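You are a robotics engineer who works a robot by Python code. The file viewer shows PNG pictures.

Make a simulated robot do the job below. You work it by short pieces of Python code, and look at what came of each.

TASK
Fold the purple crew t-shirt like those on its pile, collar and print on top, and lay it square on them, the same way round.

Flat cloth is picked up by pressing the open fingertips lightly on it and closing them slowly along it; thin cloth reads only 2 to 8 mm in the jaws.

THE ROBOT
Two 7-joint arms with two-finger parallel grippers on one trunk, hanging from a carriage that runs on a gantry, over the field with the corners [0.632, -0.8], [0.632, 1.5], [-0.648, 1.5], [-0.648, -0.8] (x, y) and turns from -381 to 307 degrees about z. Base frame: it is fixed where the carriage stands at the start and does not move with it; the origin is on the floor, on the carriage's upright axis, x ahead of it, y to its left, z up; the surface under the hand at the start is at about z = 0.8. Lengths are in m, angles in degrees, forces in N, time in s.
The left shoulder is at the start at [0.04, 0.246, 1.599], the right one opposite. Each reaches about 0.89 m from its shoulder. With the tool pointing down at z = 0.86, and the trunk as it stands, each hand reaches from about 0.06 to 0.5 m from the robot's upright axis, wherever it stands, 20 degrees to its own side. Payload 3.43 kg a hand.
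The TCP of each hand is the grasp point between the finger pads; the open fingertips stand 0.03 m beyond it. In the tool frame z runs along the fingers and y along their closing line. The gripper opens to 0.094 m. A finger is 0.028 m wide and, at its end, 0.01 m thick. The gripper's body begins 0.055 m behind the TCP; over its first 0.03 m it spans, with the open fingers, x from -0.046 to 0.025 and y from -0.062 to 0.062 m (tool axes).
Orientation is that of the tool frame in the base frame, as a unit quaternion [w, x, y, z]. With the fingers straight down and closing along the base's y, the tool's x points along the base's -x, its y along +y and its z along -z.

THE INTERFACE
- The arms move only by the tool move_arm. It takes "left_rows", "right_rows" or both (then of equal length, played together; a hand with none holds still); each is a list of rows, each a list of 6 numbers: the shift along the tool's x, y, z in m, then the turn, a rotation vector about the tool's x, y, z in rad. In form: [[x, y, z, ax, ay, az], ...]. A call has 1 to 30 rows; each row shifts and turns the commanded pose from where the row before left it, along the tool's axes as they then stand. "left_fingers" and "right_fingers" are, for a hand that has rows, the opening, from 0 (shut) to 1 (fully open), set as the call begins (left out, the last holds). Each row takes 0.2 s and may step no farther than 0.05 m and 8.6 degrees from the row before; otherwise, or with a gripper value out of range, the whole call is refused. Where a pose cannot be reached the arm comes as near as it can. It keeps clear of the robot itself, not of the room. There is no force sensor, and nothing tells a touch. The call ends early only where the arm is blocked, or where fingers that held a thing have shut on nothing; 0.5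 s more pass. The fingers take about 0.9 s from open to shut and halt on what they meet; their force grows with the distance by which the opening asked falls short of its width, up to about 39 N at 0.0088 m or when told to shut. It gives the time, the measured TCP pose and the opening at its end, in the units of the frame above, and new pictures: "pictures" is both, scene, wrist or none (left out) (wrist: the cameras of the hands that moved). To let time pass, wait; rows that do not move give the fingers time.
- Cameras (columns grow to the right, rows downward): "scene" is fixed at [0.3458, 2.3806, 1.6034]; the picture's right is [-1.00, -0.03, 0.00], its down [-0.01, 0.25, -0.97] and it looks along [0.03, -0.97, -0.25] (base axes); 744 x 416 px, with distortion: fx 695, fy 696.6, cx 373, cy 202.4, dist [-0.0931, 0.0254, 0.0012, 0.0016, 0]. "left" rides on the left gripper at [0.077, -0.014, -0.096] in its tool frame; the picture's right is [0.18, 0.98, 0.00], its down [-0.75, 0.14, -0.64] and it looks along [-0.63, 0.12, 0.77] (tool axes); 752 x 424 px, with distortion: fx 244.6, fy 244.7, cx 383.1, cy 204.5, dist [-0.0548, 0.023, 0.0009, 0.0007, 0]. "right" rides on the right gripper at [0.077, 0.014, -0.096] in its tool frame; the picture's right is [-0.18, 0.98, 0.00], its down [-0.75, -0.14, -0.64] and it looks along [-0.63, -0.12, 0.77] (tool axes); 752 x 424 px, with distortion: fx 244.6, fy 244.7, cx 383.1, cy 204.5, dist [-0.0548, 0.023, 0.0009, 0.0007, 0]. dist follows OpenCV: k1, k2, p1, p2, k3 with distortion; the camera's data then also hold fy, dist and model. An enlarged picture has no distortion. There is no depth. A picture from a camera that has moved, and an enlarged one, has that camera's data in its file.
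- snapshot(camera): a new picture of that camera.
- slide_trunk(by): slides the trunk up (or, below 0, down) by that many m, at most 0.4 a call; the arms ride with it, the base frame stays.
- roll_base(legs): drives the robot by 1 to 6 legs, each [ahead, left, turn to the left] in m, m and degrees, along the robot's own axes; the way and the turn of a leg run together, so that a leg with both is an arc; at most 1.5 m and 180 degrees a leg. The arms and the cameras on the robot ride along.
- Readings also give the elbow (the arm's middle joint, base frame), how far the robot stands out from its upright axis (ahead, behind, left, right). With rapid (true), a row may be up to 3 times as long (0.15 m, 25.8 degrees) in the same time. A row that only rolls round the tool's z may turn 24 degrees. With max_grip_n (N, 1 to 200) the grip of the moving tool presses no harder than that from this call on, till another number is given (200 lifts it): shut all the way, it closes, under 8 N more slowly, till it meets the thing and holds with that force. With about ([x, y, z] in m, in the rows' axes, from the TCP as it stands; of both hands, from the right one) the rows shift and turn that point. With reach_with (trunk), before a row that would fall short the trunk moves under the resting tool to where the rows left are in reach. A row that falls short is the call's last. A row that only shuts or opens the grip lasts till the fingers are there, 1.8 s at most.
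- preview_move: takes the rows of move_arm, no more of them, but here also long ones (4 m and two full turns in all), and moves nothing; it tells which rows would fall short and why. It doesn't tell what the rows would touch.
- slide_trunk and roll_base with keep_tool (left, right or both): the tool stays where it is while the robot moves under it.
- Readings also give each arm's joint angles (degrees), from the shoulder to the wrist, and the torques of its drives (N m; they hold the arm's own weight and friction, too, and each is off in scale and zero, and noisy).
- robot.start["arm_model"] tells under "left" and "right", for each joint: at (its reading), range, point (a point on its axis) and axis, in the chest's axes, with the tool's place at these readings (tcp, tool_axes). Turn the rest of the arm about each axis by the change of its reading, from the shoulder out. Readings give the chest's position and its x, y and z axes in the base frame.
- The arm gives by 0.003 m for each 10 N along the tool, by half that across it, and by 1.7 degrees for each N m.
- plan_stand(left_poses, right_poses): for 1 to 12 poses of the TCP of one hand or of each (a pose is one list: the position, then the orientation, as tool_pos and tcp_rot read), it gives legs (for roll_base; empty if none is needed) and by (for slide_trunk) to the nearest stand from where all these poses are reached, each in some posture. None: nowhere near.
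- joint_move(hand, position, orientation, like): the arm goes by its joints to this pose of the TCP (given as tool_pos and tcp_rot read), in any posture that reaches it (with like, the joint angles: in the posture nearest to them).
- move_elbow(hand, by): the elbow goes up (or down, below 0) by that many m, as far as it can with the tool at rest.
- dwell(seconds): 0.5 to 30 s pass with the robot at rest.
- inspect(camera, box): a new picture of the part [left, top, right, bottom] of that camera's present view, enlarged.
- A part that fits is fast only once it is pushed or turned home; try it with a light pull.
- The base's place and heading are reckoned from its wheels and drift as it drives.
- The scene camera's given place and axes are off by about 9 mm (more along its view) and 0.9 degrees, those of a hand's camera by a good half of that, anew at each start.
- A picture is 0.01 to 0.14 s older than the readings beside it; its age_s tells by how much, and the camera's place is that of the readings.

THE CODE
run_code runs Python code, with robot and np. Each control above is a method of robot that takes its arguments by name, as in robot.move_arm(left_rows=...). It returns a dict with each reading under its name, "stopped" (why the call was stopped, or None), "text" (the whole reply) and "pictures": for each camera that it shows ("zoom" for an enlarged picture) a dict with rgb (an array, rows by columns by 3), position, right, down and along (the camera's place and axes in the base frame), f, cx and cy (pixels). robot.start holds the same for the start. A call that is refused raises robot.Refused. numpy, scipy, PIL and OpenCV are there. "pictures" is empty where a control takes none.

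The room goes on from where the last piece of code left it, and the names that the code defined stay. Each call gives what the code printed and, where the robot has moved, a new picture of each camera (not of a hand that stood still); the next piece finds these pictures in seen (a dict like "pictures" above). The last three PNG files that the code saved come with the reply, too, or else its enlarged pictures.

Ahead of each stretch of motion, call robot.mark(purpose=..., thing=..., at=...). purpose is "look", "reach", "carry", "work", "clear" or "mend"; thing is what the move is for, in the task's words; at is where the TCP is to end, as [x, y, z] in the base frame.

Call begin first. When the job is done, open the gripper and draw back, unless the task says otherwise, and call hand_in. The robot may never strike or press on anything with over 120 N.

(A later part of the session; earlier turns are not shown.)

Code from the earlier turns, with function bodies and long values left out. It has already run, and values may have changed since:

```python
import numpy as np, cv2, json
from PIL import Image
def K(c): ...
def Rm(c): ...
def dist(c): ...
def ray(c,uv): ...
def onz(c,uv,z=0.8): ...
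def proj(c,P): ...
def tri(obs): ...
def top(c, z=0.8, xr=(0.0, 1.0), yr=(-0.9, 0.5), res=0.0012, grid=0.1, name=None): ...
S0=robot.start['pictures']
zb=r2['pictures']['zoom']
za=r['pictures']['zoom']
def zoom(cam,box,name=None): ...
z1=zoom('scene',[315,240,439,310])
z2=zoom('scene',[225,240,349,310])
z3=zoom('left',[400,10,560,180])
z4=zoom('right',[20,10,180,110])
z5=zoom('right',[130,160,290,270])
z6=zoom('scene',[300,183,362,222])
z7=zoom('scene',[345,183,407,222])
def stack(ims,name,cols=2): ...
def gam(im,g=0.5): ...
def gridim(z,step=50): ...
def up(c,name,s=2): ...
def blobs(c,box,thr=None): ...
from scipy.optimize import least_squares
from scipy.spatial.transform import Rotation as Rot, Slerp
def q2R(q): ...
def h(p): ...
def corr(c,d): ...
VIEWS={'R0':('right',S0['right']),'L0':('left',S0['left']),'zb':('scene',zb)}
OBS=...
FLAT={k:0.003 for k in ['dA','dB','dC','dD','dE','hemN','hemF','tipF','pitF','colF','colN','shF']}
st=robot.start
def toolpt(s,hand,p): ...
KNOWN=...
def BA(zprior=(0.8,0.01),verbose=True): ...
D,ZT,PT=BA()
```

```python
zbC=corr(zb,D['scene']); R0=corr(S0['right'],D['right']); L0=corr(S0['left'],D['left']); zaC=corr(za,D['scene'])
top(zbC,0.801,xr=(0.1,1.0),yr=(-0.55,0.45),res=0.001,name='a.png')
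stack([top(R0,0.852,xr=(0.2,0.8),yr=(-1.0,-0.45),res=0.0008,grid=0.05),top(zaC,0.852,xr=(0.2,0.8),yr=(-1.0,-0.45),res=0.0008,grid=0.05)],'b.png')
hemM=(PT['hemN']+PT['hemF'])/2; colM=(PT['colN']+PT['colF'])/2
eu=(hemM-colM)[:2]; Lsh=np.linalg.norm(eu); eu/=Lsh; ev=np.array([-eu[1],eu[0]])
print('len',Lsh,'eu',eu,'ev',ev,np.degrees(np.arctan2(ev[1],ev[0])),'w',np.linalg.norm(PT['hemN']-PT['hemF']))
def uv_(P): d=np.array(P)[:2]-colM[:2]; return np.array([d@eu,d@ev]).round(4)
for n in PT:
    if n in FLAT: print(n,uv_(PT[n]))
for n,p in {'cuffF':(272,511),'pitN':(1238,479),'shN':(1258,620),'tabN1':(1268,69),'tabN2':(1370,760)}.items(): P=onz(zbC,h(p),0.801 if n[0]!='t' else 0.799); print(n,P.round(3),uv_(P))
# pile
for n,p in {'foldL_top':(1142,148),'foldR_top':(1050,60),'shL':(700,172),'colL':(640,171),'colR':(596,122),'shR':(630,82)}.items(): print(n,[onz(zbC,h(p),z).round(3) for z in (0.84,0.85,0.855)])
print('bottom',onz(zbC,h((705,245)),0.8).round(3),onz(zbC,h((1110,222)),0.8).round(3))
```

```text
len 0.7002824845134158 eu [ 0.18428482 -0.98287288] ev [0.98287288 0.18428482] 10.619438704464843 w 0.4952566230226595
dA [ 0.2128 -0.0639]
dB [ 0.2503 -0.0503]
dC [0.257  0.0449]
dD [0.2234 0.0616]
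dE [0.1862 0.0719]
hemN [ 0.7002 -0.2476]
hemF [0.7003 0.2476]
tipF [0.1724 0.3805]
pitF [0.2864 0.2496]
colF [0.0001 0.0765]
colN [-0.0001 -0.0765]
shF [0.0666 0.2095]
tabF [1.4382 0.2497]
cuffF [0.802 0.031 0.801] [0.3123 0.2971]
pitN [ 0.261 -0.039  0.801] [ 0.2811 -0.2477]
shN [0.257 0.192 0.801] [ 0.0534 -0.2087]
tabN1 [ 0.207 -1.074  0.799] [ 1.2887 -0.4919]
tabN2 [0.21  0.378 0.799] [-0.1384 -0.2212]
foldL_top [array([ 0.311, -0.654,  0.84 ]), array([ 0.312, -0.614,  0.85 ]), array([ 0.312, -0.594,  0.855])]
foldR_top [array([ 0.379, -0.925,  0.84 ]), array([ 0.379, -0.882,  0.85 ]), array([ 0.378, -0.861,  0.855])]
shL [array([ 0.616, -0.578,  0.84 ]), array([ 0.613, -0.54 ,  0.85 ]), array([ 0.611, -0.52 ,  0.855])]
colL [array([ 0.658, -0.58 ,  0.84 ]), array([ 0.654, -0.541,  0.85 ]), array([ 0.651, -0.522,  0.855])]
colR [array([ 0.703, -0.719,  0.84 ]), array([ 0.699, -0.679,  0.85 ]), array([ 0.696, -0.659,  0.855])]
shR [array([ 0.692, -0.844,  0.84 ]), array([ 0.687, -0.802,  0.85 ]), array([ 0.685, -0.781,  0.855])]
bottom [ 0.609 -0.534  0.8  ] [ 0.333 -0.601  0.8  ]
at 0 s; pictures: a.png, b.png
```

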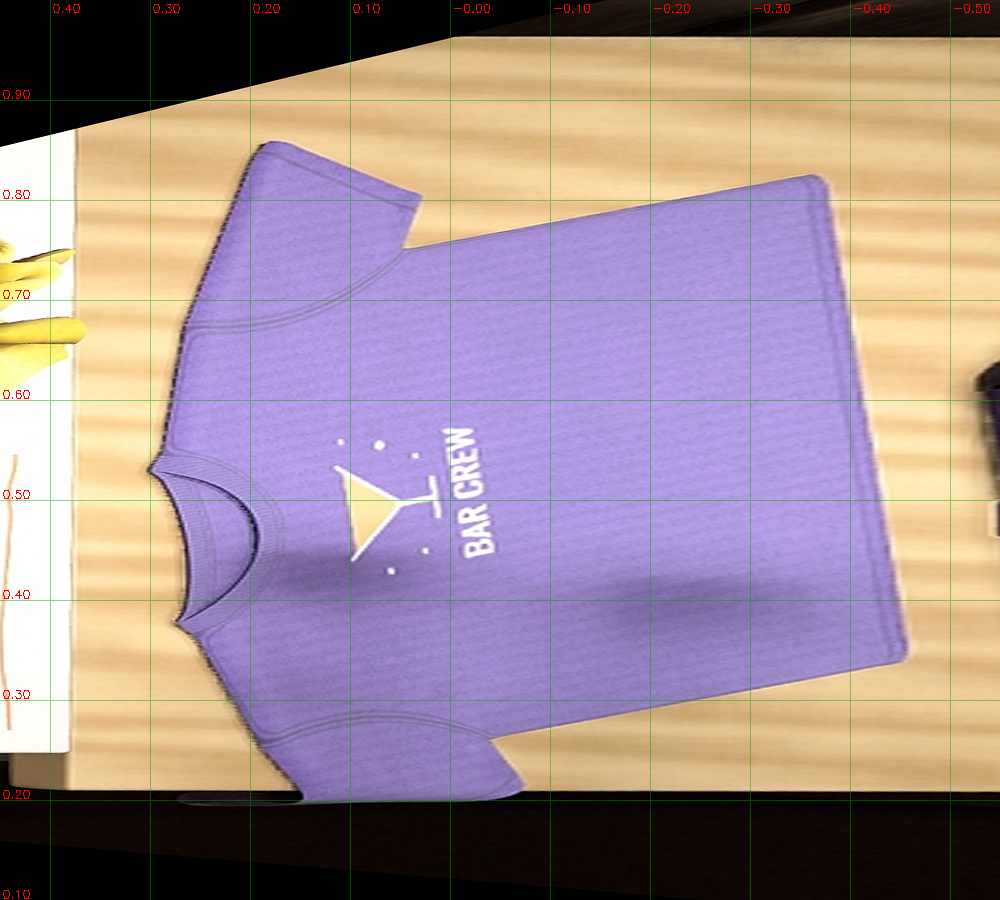

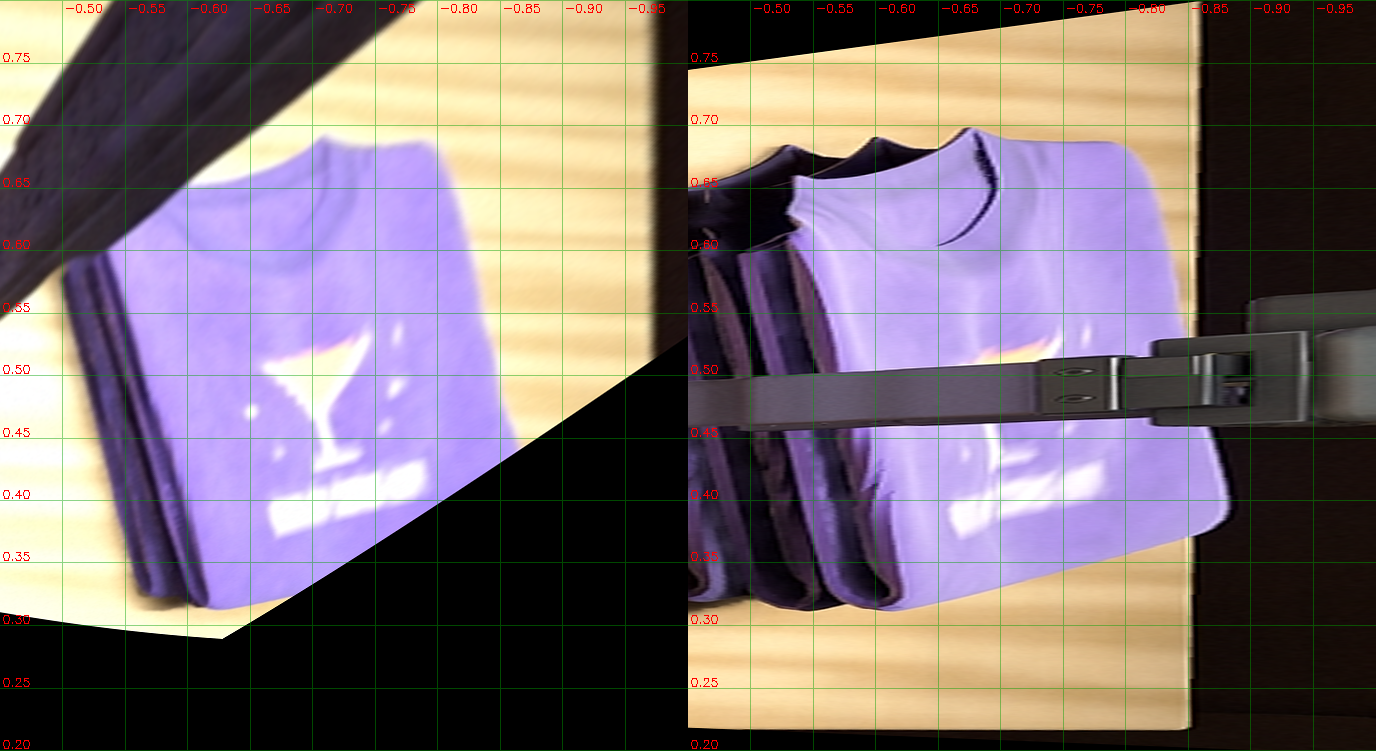

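```python
ST=dict(robot.start)
def upd(r):
    global ST
    for k,v in r.items():
        if k not in('pictures',): ST[k]=v
    return r
def pose(hand): return np.array(ST[hand+'_tool_pos'],float),q2R(ST[hand+'_tcp_rot'])
def rows_from(p0,R0_,poses):
    rows=[];p,R=np.array(p0),R0_
    for P,Rn in poses:
        rows.append([float(a) for a in list(R.T@(P-p))+list(Rot.from_matrix(R.T@Rn).as_rotvec())]); p,R=P,Rn
    return rows
def handR(hand,head,tilt):
    # closing along heading; camera outward; tilt>0: fingers point ahead
    a=np.radians(head); f=np.array([np.cos(a),np.sin(a),0]); l=np.array([-np.sin(a),np.cos(a),0]); t=np.radians(tilt)
    z=np.sin(t)*f+np.cos(t)*np.array([0,0,-1.]); x=l if hand=='left' else -l
    return np.stack([x,np.cross(z,x),z],1)
def tip2tcp(tip,R): return np.array(tip)-0.03*R[:,2]
def rel_pose(hand,ahead,half,z,tilt):
    R=handR(hand,0,tilt); return tip2tcp([ahead,half if hand=='left' else -half,z],R),R
def prev(seq,half,dz=0):
    kw={}
    for hd in('left','right'):
        ps=[rel_pose(hd,a,half,z+dz,t) for a,z,t in seq]
        kw[hd+'_rows']=rows_from(*pose(hd),ps)
    return robot.preview_move(**kw)['text']
for A,dz in [(0.30,0.05),(0.33,0.10),(0.36,0.13),(0.39,0.17)]:
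    seq=[(A,0.88,0),(A,0.8,0),(A-0.05,0.92,-15),(A-0.19,1.04,-30),(A-0.06,0.95,-35),(A+0.04,0.82,-35),(A+0.07,0.87,-35)]
    print(A,dz,prev(seq,0.308,dz))
```

```text
0.3 0.05 left hand would fall short: row 6, 7 (row 6: joint 3 at its end (1 is at the shoulder); short by 0.027 m and 0.0 degrees; another posture of the arm reaches the last pose; with reach_with the robot looks for a place from which the rows are in reach)
right hand would fall short: row 6, 7 (row 6: joint 3 at its end (1 is at the shoulder); short by 0.027 m and 0.0 degrees; another posture of the arm reaches the last pose; with reach_with the robot looks for a place from which the rows are in reach)
0.33 0.1 left hand would fall short: row 6, 7 (row 6: joint 3 at its end (1 is at the shoulder); short by 0.013 m and 0.0 degrees; another posture of the arm reaches the last pose; with reach_with the robot looks for a place from which the rows are in reach)
right hand would fall short: row 4, 5, 6 (row 4: joint 6 at its end (1 is at the shoulder); short by 0.109 m and 10.0 degrees; another posture of the arm reaches the last pose; with reach_with the robot looks for a place from which the rows are in reach)
0.36 0.13 left hand would fall short: row 6, 7 (row 6: joint 3 at its end (1 is at the shoulder); short by 0.02 m and 0.0 degrees; another posture of the arm reaches the last pose; with reach_with the robot looks for a place from which the rows are in reach)
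right hand would fall short: row 4, 5, 6 (row 4: joint 6 at its end (1 is at the shoulder); short by 0.148 m and 12.0 degrees; another posture of the arm reaches the last pose; with reach_with the robot looks for a place from which the rows are in reach)
0.39 0.17 left hand would fall short: row 6, 7 (row 6: joint 3 at its end (1 is at the shoulder); short by 0.023 m and 0.0 degrees; another posture of the arm reaches the last pose; with reach_with the robot looks for a place from which the rows are in reach)
right hand would fall short: row 3, 4, 5, 6 (row 3: joint 6 at its end (1 is at the shoulder); short by 0.007 m and 1.0 degrees; another posture of the arm reaches the last pose; with reach_with the robot looks for a place from which the rows are in reach)
at 0 s; pictures: scene
```

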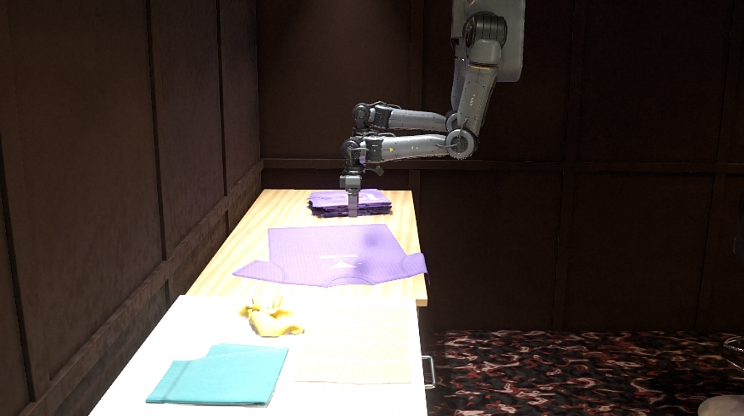

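```python
AM=robot.start['arm_model']
def FK(hand,q,allp=False):
    m=AM[hand]; R=np.eye(3); t=np.zeros(3); pts=[]
    for i in range(7):
        p=np.array(m['point'][i]); a=np.array(m['axis'][i]); a=a/np.linalg.norm(a)
        pts.append(R@p+t)
        Ri=Rot.from_rotvec(a*np.radians(q[i]-m['at'][i])).as_matrix()
        t=R@(p-Ri@p)+t; R=R@Ri
    P=R@np.array(m['tcp'])+t; Rt=R@np.array(m['tool_axes']).T
    return (P,Rt,pts) if allp else (P,Rt)
def IK(hand,P,R,q0,w=0.002):
    lo,hi=np.array(AM[hand]['range']).T
    def f(q):
        p,r=FK(hand,q); return np.concatenate([(p-P),0.3*Rot.from_matrix(r@R.T).as_rotvec(),w*np.radians(q-q0),w*np.radians([q[2],q[4]])*0.5])
    s=least_squares(f,np.clip(q0,lo+1,hi-1),bounds=(lo,hi)); return s.x,np.linalg.norm(s.fun[:6])
def chk(seq,half,zc,hand='left'):
    q=np.array(robot.start[hand+'_joint angles'],float)
    for a,z,t in seq:
        P,R=rel_pose(hand,a,half,z-zc,t); q,e=IK(hand,P,R,q); print('  ',round(a,3),z,t,q.round(0),round(e,4))
for A,dz,T in [(0.26,0.05,35),(0.28,0.08,35),(0.30,0.10,30),(0.30,0.12,30),(0.24,0.03,35)]:
    seq=[(A,0.88,0),(A,0.8,0),(A-0.06,0.92,-8),(A-0.19,1.04,-15),(A-0.06,0.95,-22),(A+0.04,0.82,-T),(A+0.065,0.87,-T)]
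    print(A,dz,prev(seq,0.308,dz)); chk(seq,0.308,1.599-dz)
```

```text
0.26 0.05 every row is in reach
   0.26 0.88 0 [-17.  31. -12.  95. -53. -58. -19.] 0.0
   0.26 0.8 0 [-12.  29. -21.  78. -34. -49. -34.] 0.0
   0.2 0.92 -8 [-16.  39. -17. 102. -76. -55.   9.] 0.0001
   0.07 1.04 -15 [-25.  64. -25. 134. -84. -43.  46.] 0.0001
   0.2 0.95 -22 [ 18.  52. -57.  98. -84. -30.  36.] 0.0001
   0.3 0.82 -35 [ 30.  12. -12.  14. -54. -70. -43.] 0.0002
   0.325 0.87 -35 [ 30.  13.  -7.  21. -73. -78. -26.] 0.0001
0.28 0.08 every row is in reach
   0.28 0.88 0 [-14.  30.  -9.  97. -65. -60. -11.] 0.0
   0.28 0.8 0 [-10.  30. -20.  82. -42. -53. -28.] 0.0
   0.22 0.92 -8 [ -9.  44. -22. 106. -83. -50.  22.] 0.0001
   0.09 1.04 -15 [ -7.  71. -40. 139. -84. -36.  55.] 0.0001
   0.22 0.95 -22 [ 29.  55. -67. 102. -84. -23.  42.] 0.0001
   0.32 0.82 -35 [  52.   10. -139.   28.  -59.   40.   31.] 0.0003
   0.345 0.87 -35 [  59.   16. -128.   38.  -69.   31.   26.] 0.0
0.3 0.1 right hand would fall short: row 4 (row 4: the arm would meet the robot's body; short by 0.163 m and 6.0 degrees; another posture of the arm reaches the last pose; with reach_with the robot looks for a place from which the rows are in reach)
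   0.3 0.88 0 [ -9.  33. -12.  97. -73. -59.  -1.] 0.0001
   0.3 0.8 0 [ -7.  32. -22.  83. -49. -53. -20.] 0.0
   0.24 0.92 -8 [  0.  49. -32. 107. -84. -44.  30.] 0.0001
   0.11 1.04 -15 [ 12.  74. -55. 141. -84. -30.  60.] 0.0001
   0.24 0.95 -22 [ 38.  55. -74. 103. -84. -18.  44.] 0.0001
   0.34 0.82 -30 [ 46.  18. -87.  27. -78.  -4.   7.] 0.0002
   0.365 0.87 -30 [ 50.  24. -84.  38. -84.  -7.  13.] 0.0
0.3 0.12 left hand would fall short: row 4 (row 4: joint 4, 5 at its end (1 is at the shoulder); short by 0.004 m and 0.0 degrees; another posture of the arm reaches the last pose; with reach_with the robot looks for a place from which the rows are in reach)
right hand would fall short: row 4, 5, 6 (row 4: the arm would meet the robot's body; short by 0.172 m and 7.0 degrees; another posture of the arm reaches the last pose; with reach_with the robot looks for a place from which the rows are in reach)
   0.3 0.88 0 [-16.  -4.  22. 105. -50. -87. -62.] 0.0001
   0.3 0.8 0 [-17.   7.   8.  90. -32. -72. -65.] 0.0
   0.24 0.92 -8 [ -23.  -11.   22.  117.  -26. -100.  -88.] 0.0
   0.11 1.04 -15 [ -38.  -23.   27.  144.  -20. -115. -106.] 0.0084
   0.24 0.95 -22 [ -19.    0.    9.  114.   -0. -115.  -99.] 0.0113
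   0.34 0.82 -30 [   8.    4.    5.   64.    0. -102.  -96.] 0.0
   0.365 0.87 -30 [   9.    4.    4.   71.    1. -110.  -96.] 0.0
0.24 0.03 every row is in reach
   0.24 0.88 0 [-19.  33. -16.  93. -45. -55. -22.] 0.0
   0.24 0.8 0 [-13.  29. -24.  75. -29. -46. -36.] 0.0
   0.18 0.92 -8 [-22.  36. -13. 101. -68. -57.  -1.] 0.0001
   0.05 1.04 -15 [-36.  58. -16. 131. -82. -48.  36.] 0.0001
   0.18 0.95 -22 [  9.  49. -49.  96. -84. -35.  32.] 0.0001
   0.28 0.82 -35 [ 26.  12. -11.  15. -48. -70. -49.] 0.0002
   0.305 0.87 -35 [ 24.  12.  -1.  27. -67. -82. -33.] 0.0001
at 0 s; pictures: scene
```

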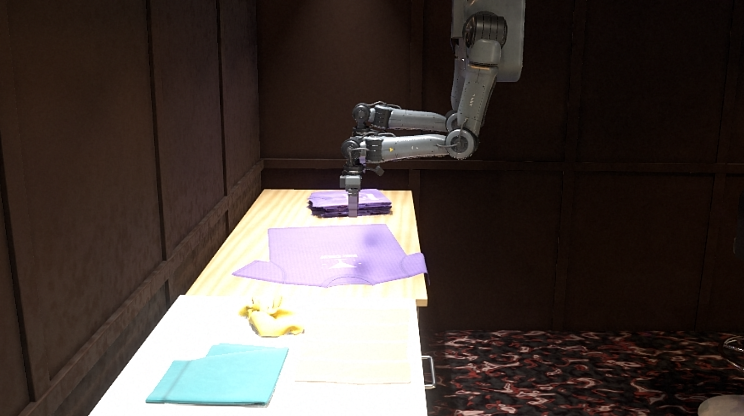

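```python
from scipy.interpolate import CubicSpline, PchipInterpolator
HEAD=float(np.degrees(np.arctan2(ev[1],ev[0])))
def W(u,v,z): return np.array([*(colM[:2]+u*eu+v*ev),z])
def ease(n,a=0.25):
    t=(np.arange(n)+0.5)/n; v=np.minimum(1,np.minimum(t,1-t)/a*0.8+0.2); s=np.cumsum(v); return s/s[-1]
def goto_poses(hand,P1,R1,n,via=None):
    p0,R0_=pose(hand); sl=Slerp([0,1],Rot.from_matrix([R0_,R1])); s=ease(n)
    if via is None: ps=[p0+(P1-p0)*k for k in s]
    else: ps=[(1-k)**2*p0+2*k*(1-k)*np.array(via)+k*k*P1 for k in s]
    return [(p,sl(min(k,1)).as_matrix()) for p,k in zip(ps,s)]
def show(r):
    print('t',r['t'],'stopped',r['stopped'],'base',r.get('robot x, y, heading'),'chest',r.get('chest position'))
    for hd in('left','right'):
        R=q2R(r[hd+'_tcp_rot']); print(hd,'tip',(np.array(r[hd+'_tool_pos'])+0.03*R[:,2]).round(4),'gap',r[hd+'_finger_gap'],'q',r[hd+'_joint angles'],'tau',r[hd+'_joint torques'])
def play(PL,PR,fl=None,fr=None,preview=False,start=None,**kw):
    a={}
    if PL is not None:
        a['left_rows']=rows_from(*(start['left'] if start else pose('left')),PL)
        if fl is not None and not preview: a['left_fingers']=fl
    if PR is not None:
        a['right_rows']=rows_from(*(start['right'] if start else pose('right')),PR)
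        if fr is not None and not preview: a['right_fingers']=fr
    if preview:
        for k,v in a.items():
            v=np.array(v); print(k,len(v),'max step',np.linalg.norm(v[:,:3],axis=1).max().round(3),np.degrees(np.linalg.norm(v[:,3:],axis=1).max()).round(1))
        t=robot.preview_move(**a)['text']; print(t); return t
    r=upd(robot.move_arm(**a,**kw)); show(r); return r
for A,dz in [(0.36,0.0),(0.36,0.05)]:
    print(prev([(A,0.88,0),(A,0.795,0),(A+0.06,0.92,8),(A+0.20,1.05,20),(A+0.06,0.95,30),(A-0.05,0.82,40),(A-0.09,0.87,40)],0.308,dz))
A=0.33
for dz in (0.0,0.03,0.05): print(prev([(A,0.88,0),(A,0.795,0),(A-0.08,0.95,0),(A-0.26,1.04,-5),(A-0.12,0.93,-20),(A-0.03,0.82,-35),(A-0.005,0.87,-35)],0.308,dz))
mid=W(0.372,-0.14,0.8); B=mid[:2]-0.36*ev
print(mid,B)
```

```text
every row is in reach
every row is in reach
left hand would fall short: row 6 (row 6: the arm is stretched; short by 0.01 m and 1.0 degrees; another posture of the arm reaches the last pose; with reach_with the robot looks for a place from which the rows are in reach)
right hand would fall short: row 6 (row 6: the arm is stretched; short by 0.011 m and 1.0 degrees; another posture of the arm reaches the last pose; with reach_with the robot looks for a place from which the rows are in reach)
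every row is in reach
every row is in reach
[ 0.3836972  -0.10850774  0.8       ] [ 0.02986296 -0.17485027]
at 0 s; pictures: scene
```

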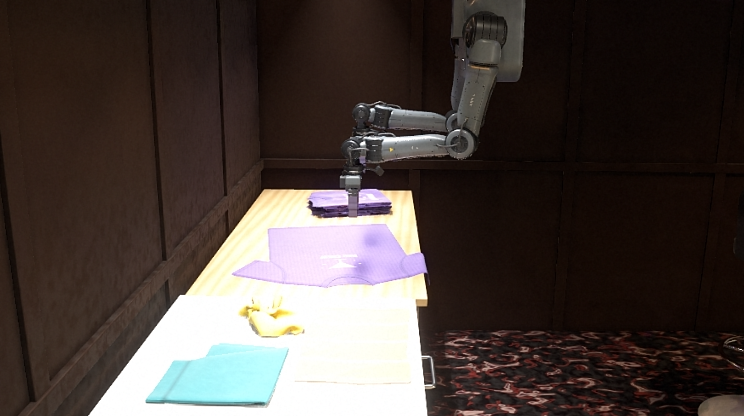

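```python
def base_now():
    c=np.array(ST['chest position']); ax=np.array(ST['chest axes']); return c[:2],np.degrees(np.arctan2(ax[0][1],ax[0][0]))
def leg_to(B,head):
    c,h0=base_now(); phi=np.radians(head-h0); a=np.radians(h0)+phi/2
    d=np.array(B)-c; s=np.sinc(phi/2/np.pi)
    return [float((d[0]*np.cos(a)+d[1]*np.sin(a))/s),float((-d[0]*np.sin(a)+d[1]*np.cos(a))/s),float(np.degrees(phi))]
tipL=W(0.065,-0.14,0.87); tipR=W(0.678,-0.14,0.87)
robot.mark(purpose='reach',thing='purple crew t-shirt, near fold line at shoulder and hem',at=[float(a) for a in W(0.065,-0.14,0.83)])
leg=leg_to(B,HEAD); print(leg)
r=upd(robot.roll_base(legs=[leg])); show(r); print(r['chest axes'])
r=upd(robot.slide_trunk(by=-0.04)); show(r)
RL=handR('left',HEAD,0); RR=handR('right',HEAD,0)
PL=goto_poses('left',tip2tcp(tipL,RL),RL,14); PR=goto_poses('right',tip2tcp(tipR,RR),RR,14)
t=play(PL,PR,preview=True)
if 'every row' in t: r=play(PL,PR,0.64,0.64)
```

```text
[0.013564417468354639, -0.17721661962808366, 10.619438704464843]
t 1.7 stopped None base [0.0316, -0.1687, 10.2] chest [0.0303, -0.1717, 1.5991]
left tip [0.447  0.0308 1.0031] gap 0.0939 q [5.4, -1.8, -17.3, 82.5, 3.2, -88.2, 14.0] tau [9.78, -4.19, 0.04, 9.41, -0.07, 0.01, 0.05]
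right tip [ 0.5005 -0.334   1.0767] gap 0.0939 q [0.1, 0.8, -1.4, 100.7, 3.8, -100.7, -2.3] tau [11.87, 1.13, -0.09, 10.04, 0.0, -0.01, -0.05]
[[0.9829, 0.1839, 0.0], [-0.1839, 0.9829, -0.0001], [0.0, 0.0001, 1.0]]
t 2.8 stopped None base [0.0308, -0.1715, 10.7] chest [0.0304, -0.1723, 1.5589]
left tip [0.4465 0.0303 0.9636] gap 0.0939 q [5.4, -1.9, -17.4, 82.7, 4.1, -88.4, 13.3] tau [10.24, -3.5, -0.07, 8.92, -0.08, 0.09, -0.01]
right tip [ 0.5002 -0.3345  1.0373] gap 0.0939 q [0.0, 0.8, -1.4, 100.8, 3.7, -100.8, -2.2] tau [11.8, 0.95, -0.08, 9.49, -0.03, 0.05, -0.05]
left_rows 14 max step 0.02 8.0
right_rows 14 max step 0.017 8.0
every row is in reach
t 6.2 stopped None base [0.0308, -0.1715, 10.7] chest [0.0304, -0.1723, 1.5589]
left tip [0.3271 0.1934 0.8697] gap 0.0601 q [-4.3, 16.9, -3.1, 77.7, -43.9, -65.8, -44.2] tau [7.18, 4.88, 2.87, 8.18, -0.04, -0.03, 0.01]
right tip [ 0.4403 -0.4088  0.8685] gap 0.0601 q [-6.2, 11.3, 3.1, 78.8, -34.7, -69.6, -58.7] tau [9.25, 4.72, 1.6, 8.71, -0.01, -0.1, 0.0]
at 6 s; pictures: scene, right, left
```

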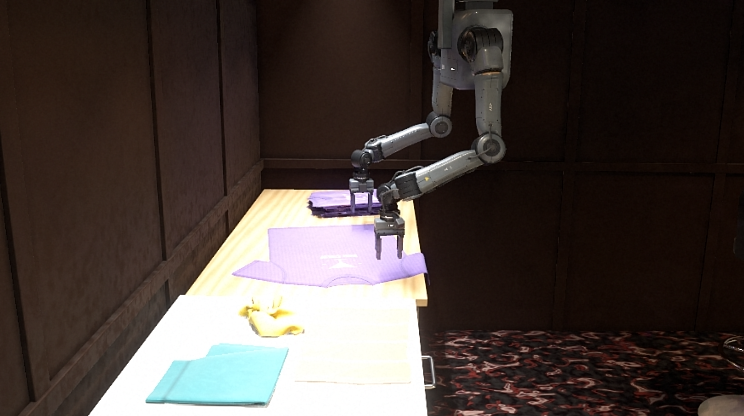

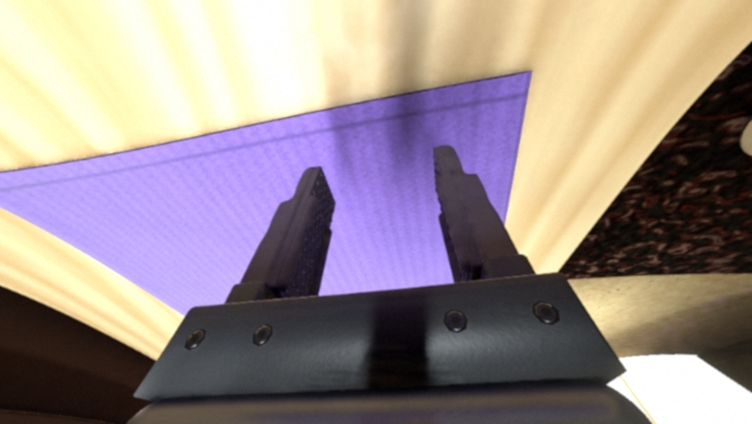

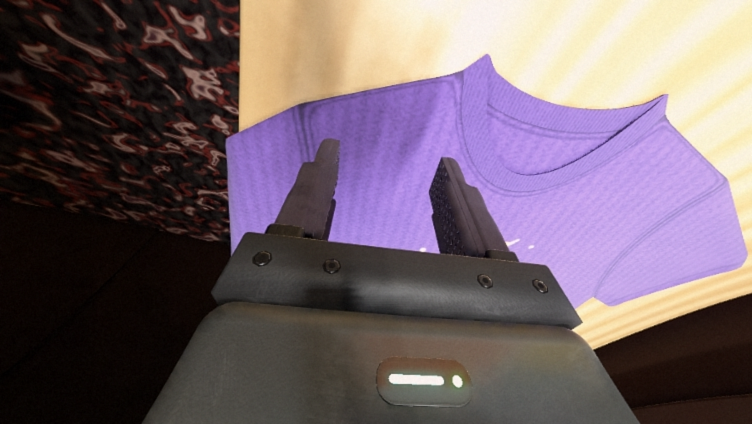

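```python
L1=seen['left'];R1=seen['right'];Sc1=seen['scene']
for n in ['colN','colF','dE','pitF','tipF','shF']: print(n,proj(corr(L1,D['left']),PT[n])[0].round(1))
print('hemN',proj(corr(R1,D['right']),PT['hemN'])[0].round(1))
zh=zoom('right',[400,40,560,130]); zl=zoom('left',[440,30,700,176]); zs=zoom('scene',[330,195,454,265])
stack([zh['rgb'],zl['rgb'],zs['rgb']],'a.png')
up(L1,'b.png');up(R1,'c.png')
```

```text
colN [490.3  54. ]
colF [670.6  94.6]
dE [532.9 247.2]
pitF [595.3 298.3]
tipF [747.9 266.6]
shF [722.  185.8]
hemN [531.3  70.6]
at 6 s; pictures: a.png, b.png, c.png
```

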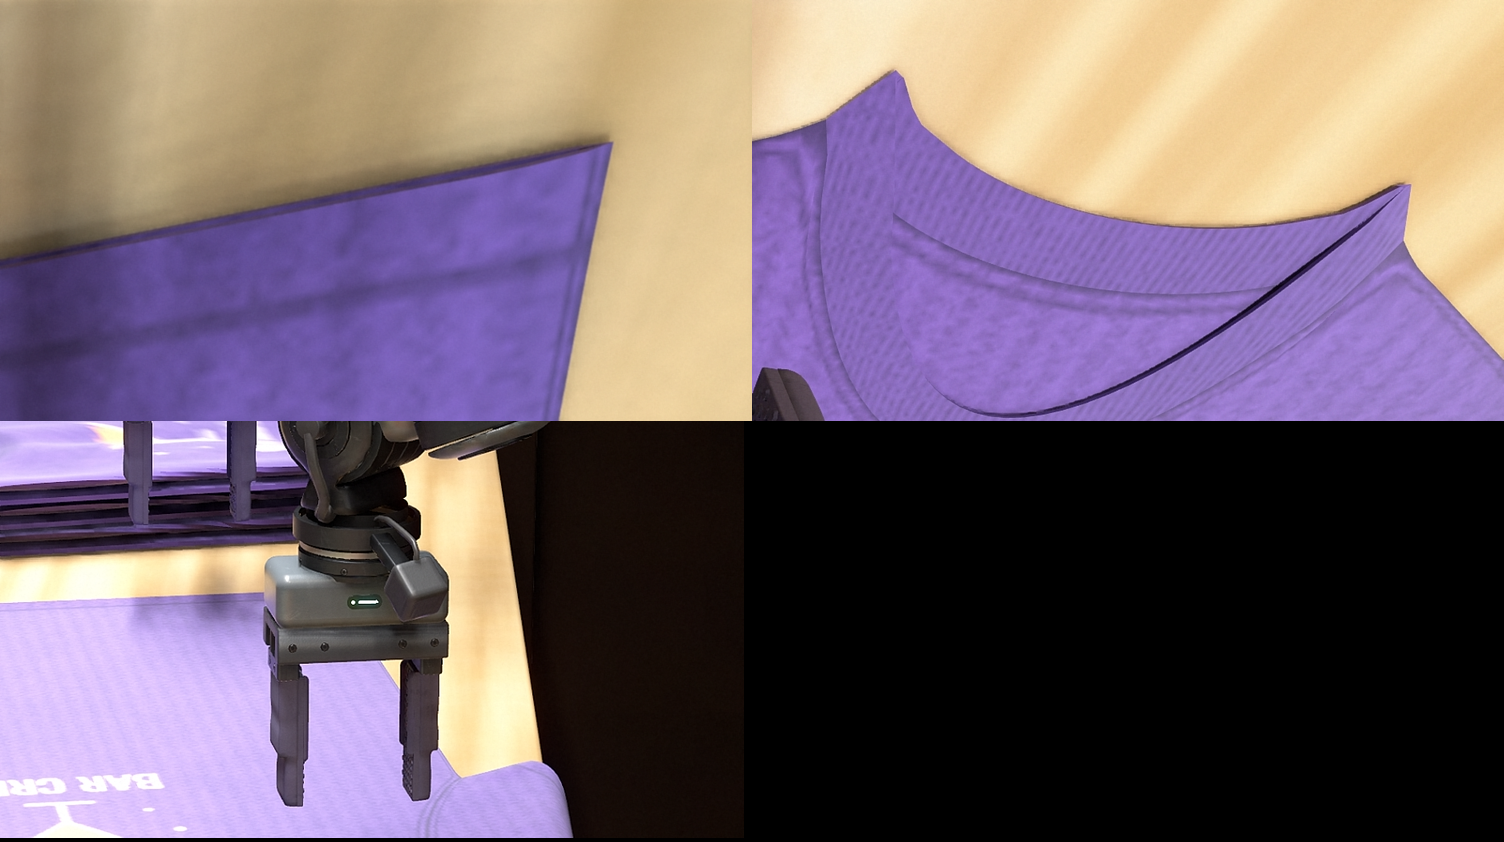

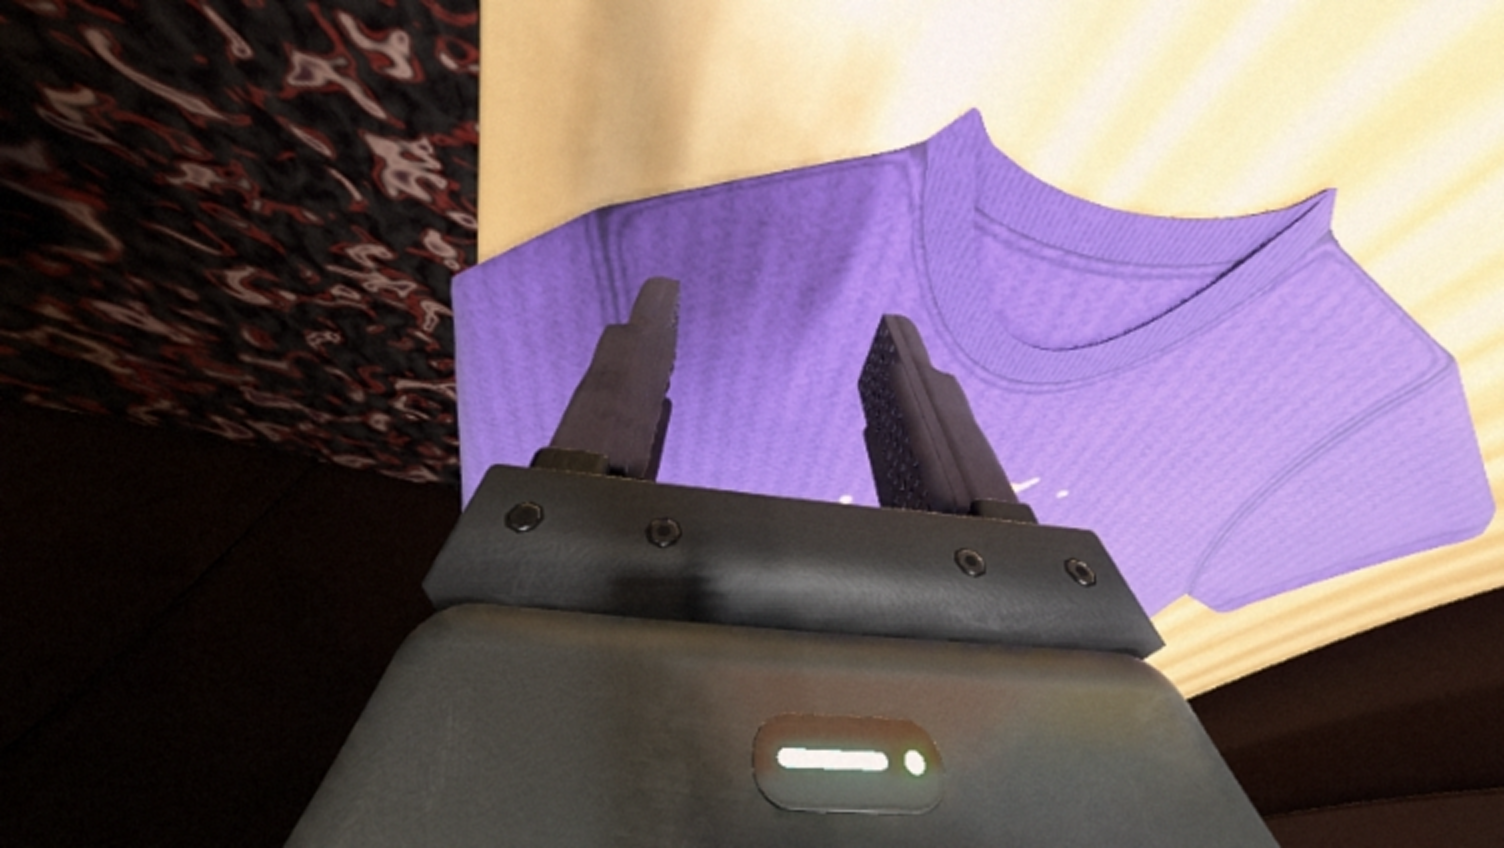

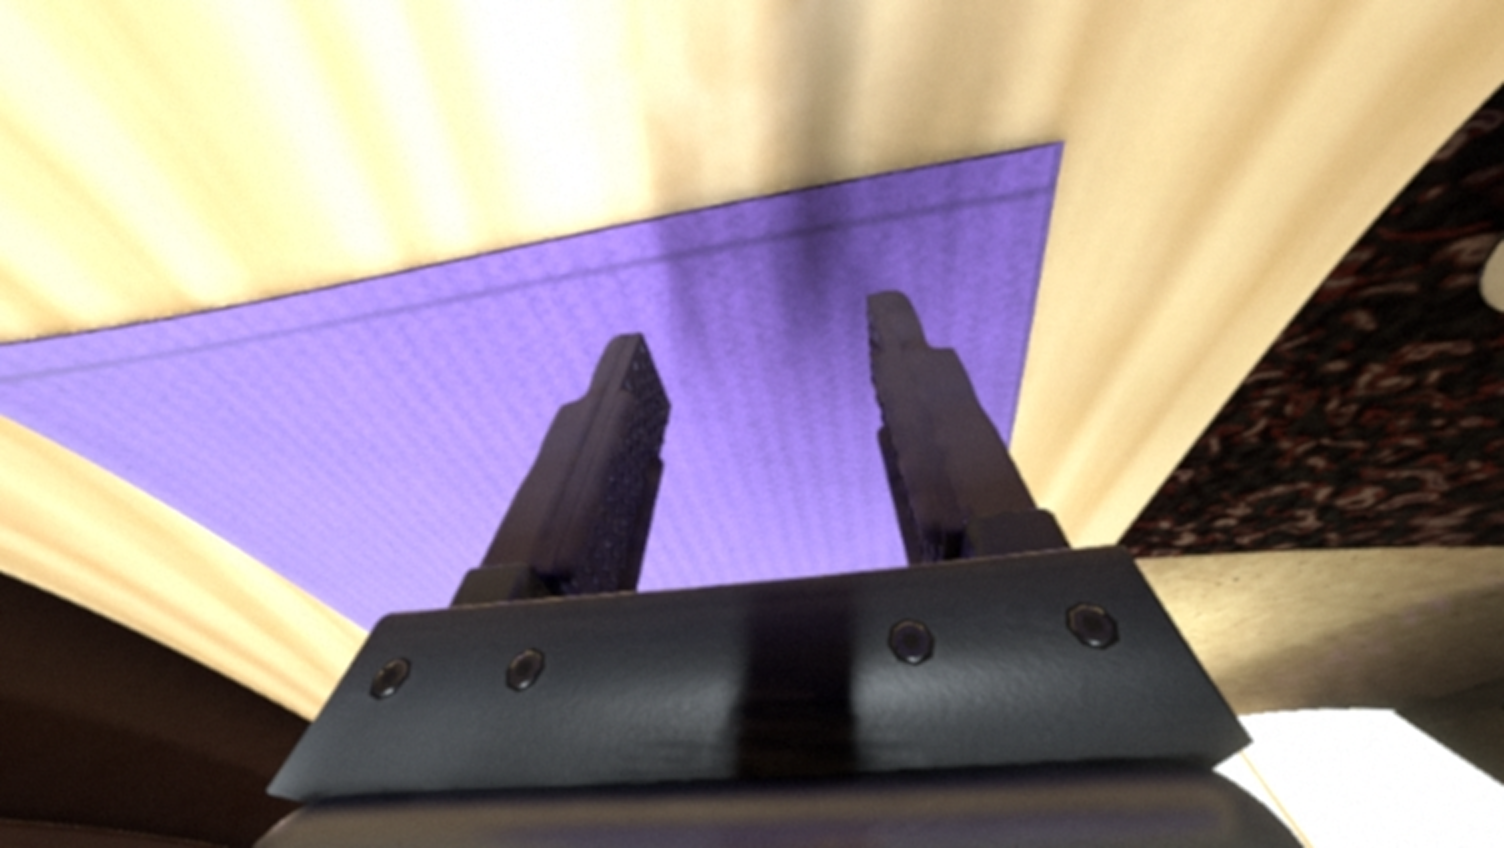

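```python
VIEWS['L1']=('left',L1);VIEWS['R1']=('right',R1);VIEWS['zs']=('scene',zs)
OBS['colN']['L1']=h((975,108));OBS['colF']['L1']=h((1335,188));OBS['dE']['L1']=h((1063,493));OBS['dA']['L1']=h((846,498));OBS['pitF']['L1']=h((1187,595))
OBS['hemN']['R1']=h((1063,142)); del OBS['shF']; FLAT.pop('shF')
KNOWN=[k for k in KNOWN if k[0]=='zb']
KNOWN=[(v,P,uv,6.0) for v,P,uv,s in KNOWN]
KNOWN+=[('zs',toolpt(ST,'left',[0.012,0.035,0.03]),(294,806-421),3),('zs',toolpt(ST,'left',[0.012,-0.035,0.03]),(420,800-421),3),
('zs',toolpt(ST,'right',[-0.012,-0.035,0.03]),(140,524-421),3),('zs',toolpt(ST,'right',[-0.012,0.035,0.03]),(241,520-421),3)]
D,ZT,PT=BA()
for v,P,uv,s in KNOWN: print(v,proj(corr(VIEWS[v][1],D['scene']),P)[0].round(1),uv)
hemM=(PT['hemN']+PT['hemF'])/2; colM=(PT['colN']+PT['colF'])/2
eu=(hemM-colM)[:2]; Lsh=np.linalg.norm(eu); eu/=Lsh; ev=np.array([-eu[1],eu[0]])
print(Lsh,np.degrees(np.arctan2(ev[1],ev[0])),{n:uv_(PT[n]) for n in FLAT})
L1C=corr(L1,D['left']);R1C=corr(R1,D['right'])
for p in [(592,211),(735,180),(893,152),(925,140)]: print(uv_(onz(L1C,h(p),ZT+0.002)))
print(W(0.065,-0.14,0.87),W(0.678,-0.14,0.87))
```

```text
cost 8.21250367078761 zt 0.8009 0.0013
scene [ 4.1 -4.5  2.1] [-0.13 -0.76  0.02]
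left [-1.6  1.7 -6.1] [ 0.05 -0.04 -0.39]
right [ 2.  -3.3  5.1] [-0.09  0.07  0.24]
dA [0.4284 0.0631 0.8042] [[-0.0, 0.1], [0.1, 0.0], [0.1, 0.1], [-0.2, -0.0]]
dB [0.4487 0.0286 0.8042] [[-0.1, 0.1], [0.1, -0.1], [0.1, 0.1]]
dC [0.5437 0.0395 0.8041] [[0.0, -0.1], [-0.1, 0.0], [-0.1, 0.2]]
dD [0.5539 0.0757 0.8041] [[0.0, -0.0], [-0.1, 0.1], [0.1, 0.3]]
dE [0.5572 0.1143 0.804 ] [[0.0, -0.2], [-0.1, 0.1], [-0.0, 0.2], [0.0, 0.1]]
hemN [ 0.3374 -0.4516  0.8038] [[0.3, -0.0], [-0.0, -0.6], [0.1, -0.0]]
hemF [ 0.8252 -0.3594  0.8038] [[0.0, 0.2], [0.0, -0.1], [0.1, -0.3]]
tipF [0.8578 0.1844 0.8038] [[0.1, -0.6], [-0.4, -0.8]]
pitF [0.75   0.0485 0.8039] [[0.0, -1.1], [-0.5, -0.6], [0.1, 0.0]]
colF [0.5268 0.2984 0.8033] [[-0.0, 0.2], [0.6, -0.8], [0.1, 0.1]]
colN [0.3763 0.2699 0.8035] [[-0.1, -0.3], [-0.6, -1.3], [0.1, -0.1]]
tabF [ 0.9642 -1.0881  0.801 ] [[-0.1, -0.2], [-0.2, 0.1]]
PcolR [ 0.7043 -0.7275  0.8403] [[-0.0, 0.2], [0.1, 0.2]]
PfoldL [ 0.3134 -0.6153  0.8525] [[-0.1, -0.3], [-1.4, 0.2]]
PshR [ 0.6865 -0.7978  0.8531] [[-0.0, 0.4], [0.4, 0.5]]
zb [446.4 119.7] (446.25, 119.25)
zs [295.2 384.4] (294, 385)
zs [419.7 378.5] (420, 379)
zs [140.2 103.3] (140, 103)
zs [240.1  99.6] (241, 99)
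0.7017757834088771 10.655248409509216 {'dA': array([ 0.213 , -0.0636]), 'dB': array([ 0.2506, -0.0501]), 'dC': array([0.2575, 0.0453]), 'dD': array([0.2238, 0.0621]), 'dE': array([0.1865, 0.0724]), 'hemN': array([ 0.7019, -0.2482]), 'hemF': array([0.7016, 0.2482]), 'tipF': array([0.1731, 0.3808]), 'pitF': array([0.2868, 0.2498]), 'colF': array([-0.0001,  0.0766]), 'colN': array([ 0.0001, -0.0766]), 'tabF': array([1.4434, 0.2501])}
[ 0.0613 -0.2123]
[ 0.04   -0.1574]
[ 0.0196 -0.1006]
[ 0.0135 -0.0902]
[0.32598059 0.19440446 0.87      ] [ 0.43932372 -0.4080259   0.87      ]
at 6 s; pictures: none, as the robot has not moved
```

```python
HEAD=float(np.degrees(np.arctan2(ev[1],ev[0])))
RL=handR('left',HEAD,0); RR=handR('right',HEAD,0)
def down_poses(hand,tip,R,fr=(0.2,0.5,0.75,0.9,0.97,1.0)):
    p0,R0_=pose(hand); P1=tip2tcp(tip,R); sl=Slerp([0,1],Rot.from_matrix([R0_,R]))
    out=[]
    for k in fr:
        kx=min(1,k*1.3); p=p0+(P1-p0)*np.array([kx,kx,k]); out.append((p,sl(kx).as_matrix()))
    return out
gL=W(0.061,-0.14,0.8005); gR=W(0.681,-0.14,0.8005)
PL=down_poses('left',gL,RL);PR=down_poses('right',gR,RR)
r=play(PL,PR)
print(gL,gR)
```

```text
t 7.8 stopped None base [0.0307, -0.1715, 10.7] chest [0.0303, -0.1722, 1.5593]
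left tip [0.3256 0.1986 0.8023] gap 0.0601 q [1.6, 18.5, -13.2, 60.6, -31.6, -53.5, -50.4] tau [6.83, 3.31, 2.66, 6.04, -0.06, 0.31, 0.03]
right tip [ 0.4407 -0.411   0.8029] gap 0.0601 q [-0.3, 14.0, -5.8, 61.6, -25.9, -57.1, -62.0] tau [8.71, 5.77, 1.26, 5.94, 0.14, 0.29, -0.03]
[0.32524099 0.19833549 0.8005    ] [ 0.43987842 -0.41097417  0.8005    ]
at 8 s; pictures: scene, right, left
```

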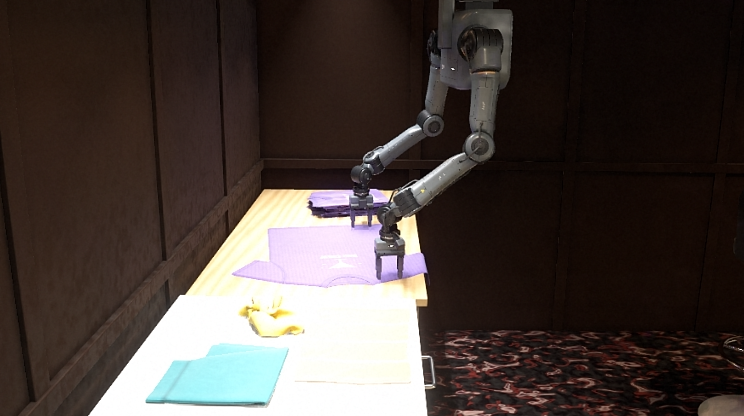

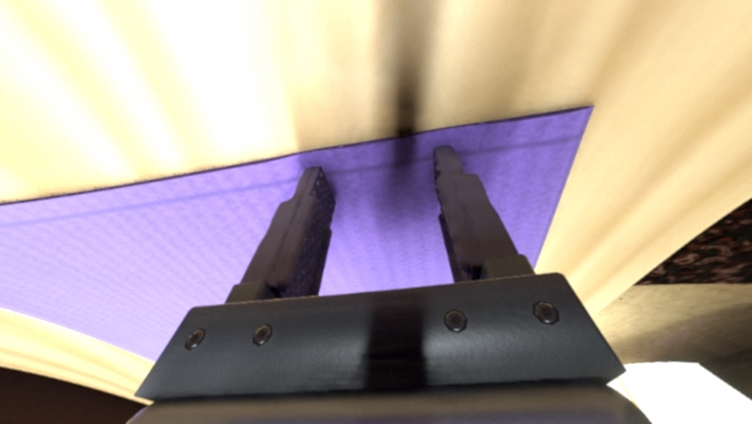

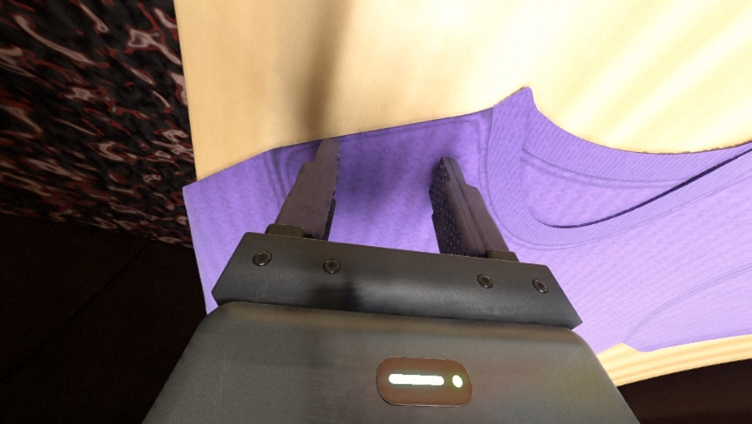

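```python
Z6=[[0.]*6]
r=upd(robot.move_arm(left_rows=Z6,right_rows=Z6,left_fingers=0,right_fingers=0,max_grip_n=6)); show(r); print(r['text'][:300])
a=zoom('left',[280,90,500,240]);b=zoom('right',[280,90,500,240]);c=zoom('scene',[330,215,454,285])
stack([a['rgb'],b['rgb'],c['rgb']],'a.png')
```

```text
t 13.5 stopped None base [0.0308, -0.1715, 10.7] chest [0.0307, -0.1723, 1.559]
left tip [0.3278 0.1982 0.8025] gap 0.005 q [2.2, 18.3, -12.8, 59.9, -32.5, -53.6, -50.1] tau [6.42, 4.78, 2.38, 4.96, -0.05, -0.18, -0.01]
right tip [ 0.4426 -0.4105  0.8031] gap 0.0053 q [0.0, 13.9, -5.7, 61.4, -26.3, -57.2, -61.8] tau [7.64, 5.92, 1.1, 5.16, 0.14, 0.24, -0.05]
t: 13.5
left_tool_pos: [0.3279, 0.1984, 0.8325]
left_tcp_rot: [0.001, 0.639, 0.769, -0.003]
left_finger_gap: 0.005
left_joint angles: [2.2, 18.3, -12.8, 59.9, -32.5, -53.6, -50.1]
left_joint torques: [6.42, 4.78, 2.38, 4.96, -0.05, -0.18, -0.01]
left_elbow: [0.048, 0.183, 1.237]
right_tool_pos: [0.4
at 13 s; pictures: scene, right, left, a.png
```

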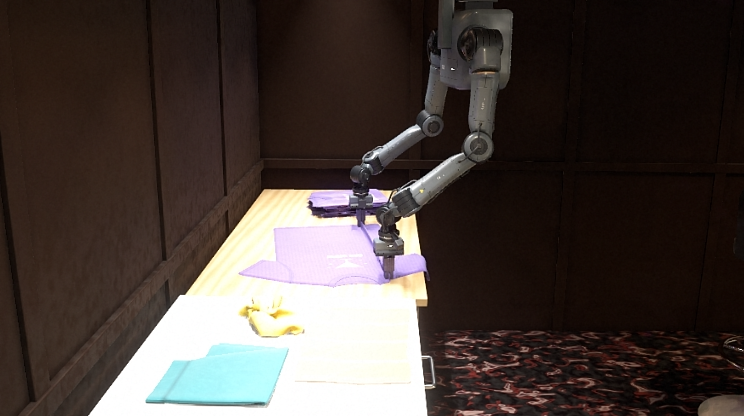

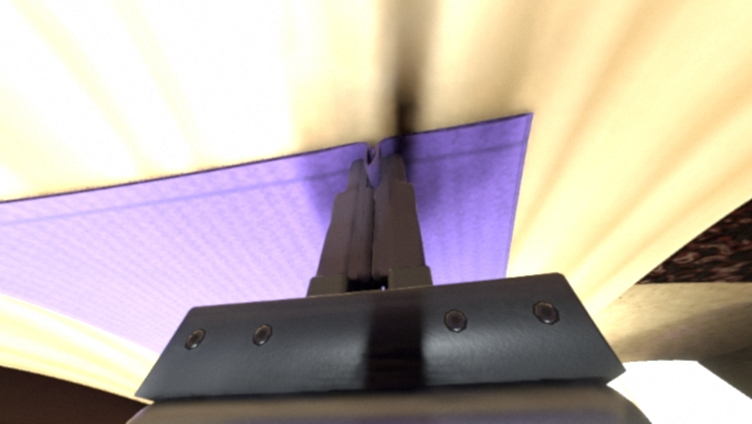

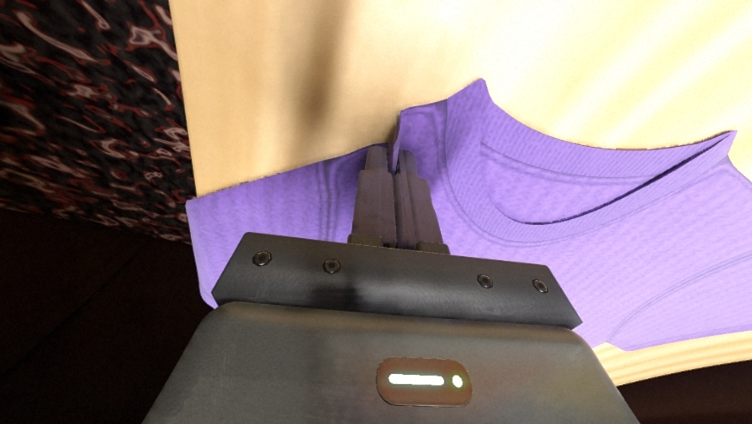

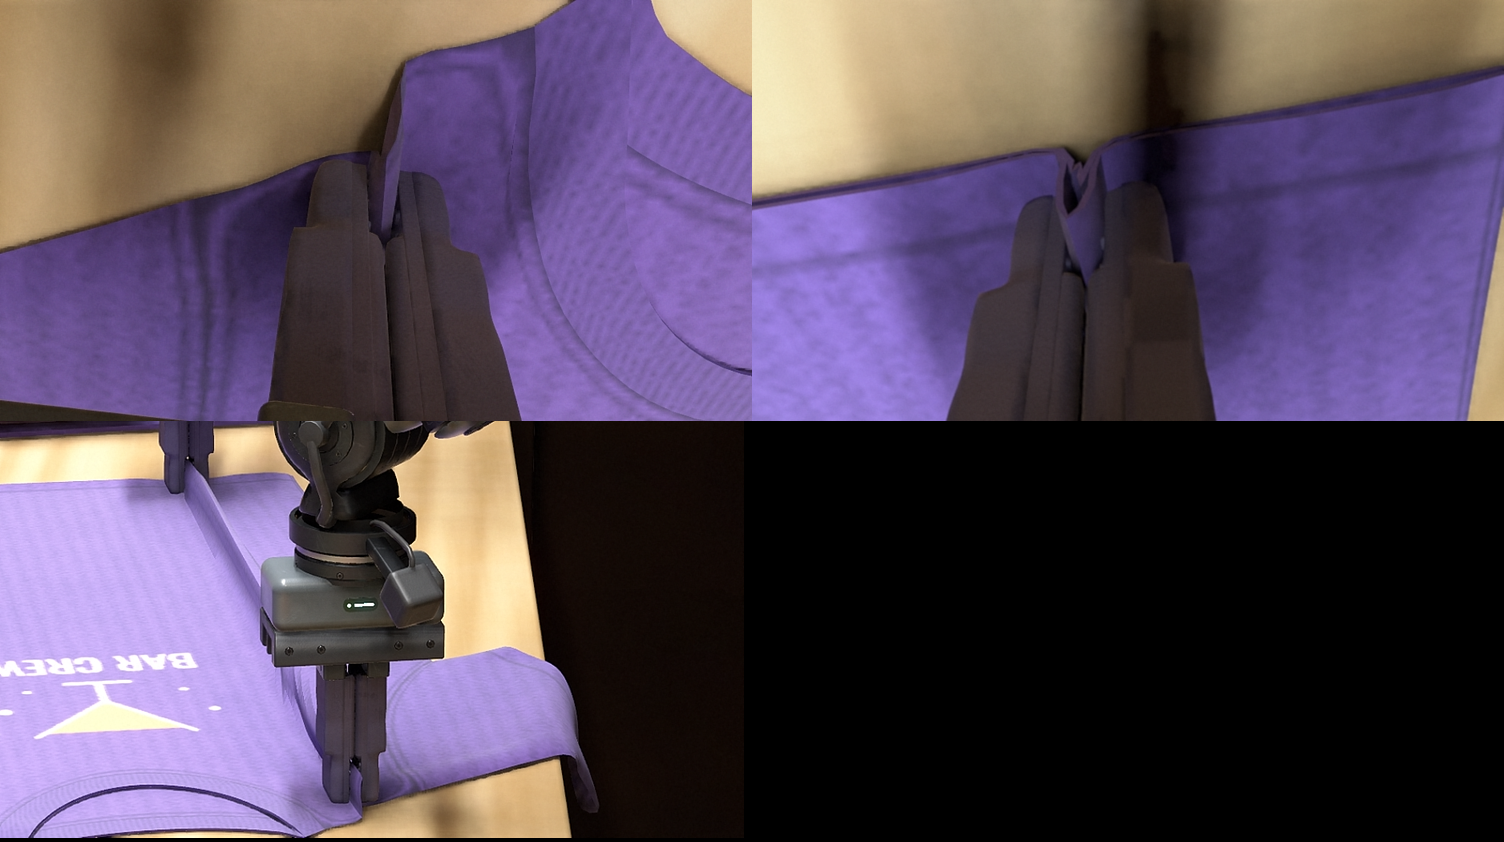

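```python
b=zoom('right',[335,125,415,200]);a=zoom('left',[350,100,440,185])
stack([cv2.resize(gam(a['rgb'],0.6),None,fx=1.8,fy=1.8,interpolation=cv2.INTER_CUBIC)[:,300:1050],cv2.resize(gam(b['rgb'],0.6),None,fx=1.8,fy=1.8,interpolation=cv2.INTER_CUBIC)[:,300:1050]],'a.png')
R2C=corr(seen['right'],D['right']); print(uv_(onz(R2C,(533,113),0.802)))
L2C=corr(seen['left'],D['left']); print(uv_(onz(L2C,(483,78),0.802)),uv_(onz(L2C,(737,131),0.802)))
```

```text
[ 0.7024 -0.2188]
[ 0.0016 -0.0989] [0.0022 0.0553]
at 13 s; pictures: a.png
```

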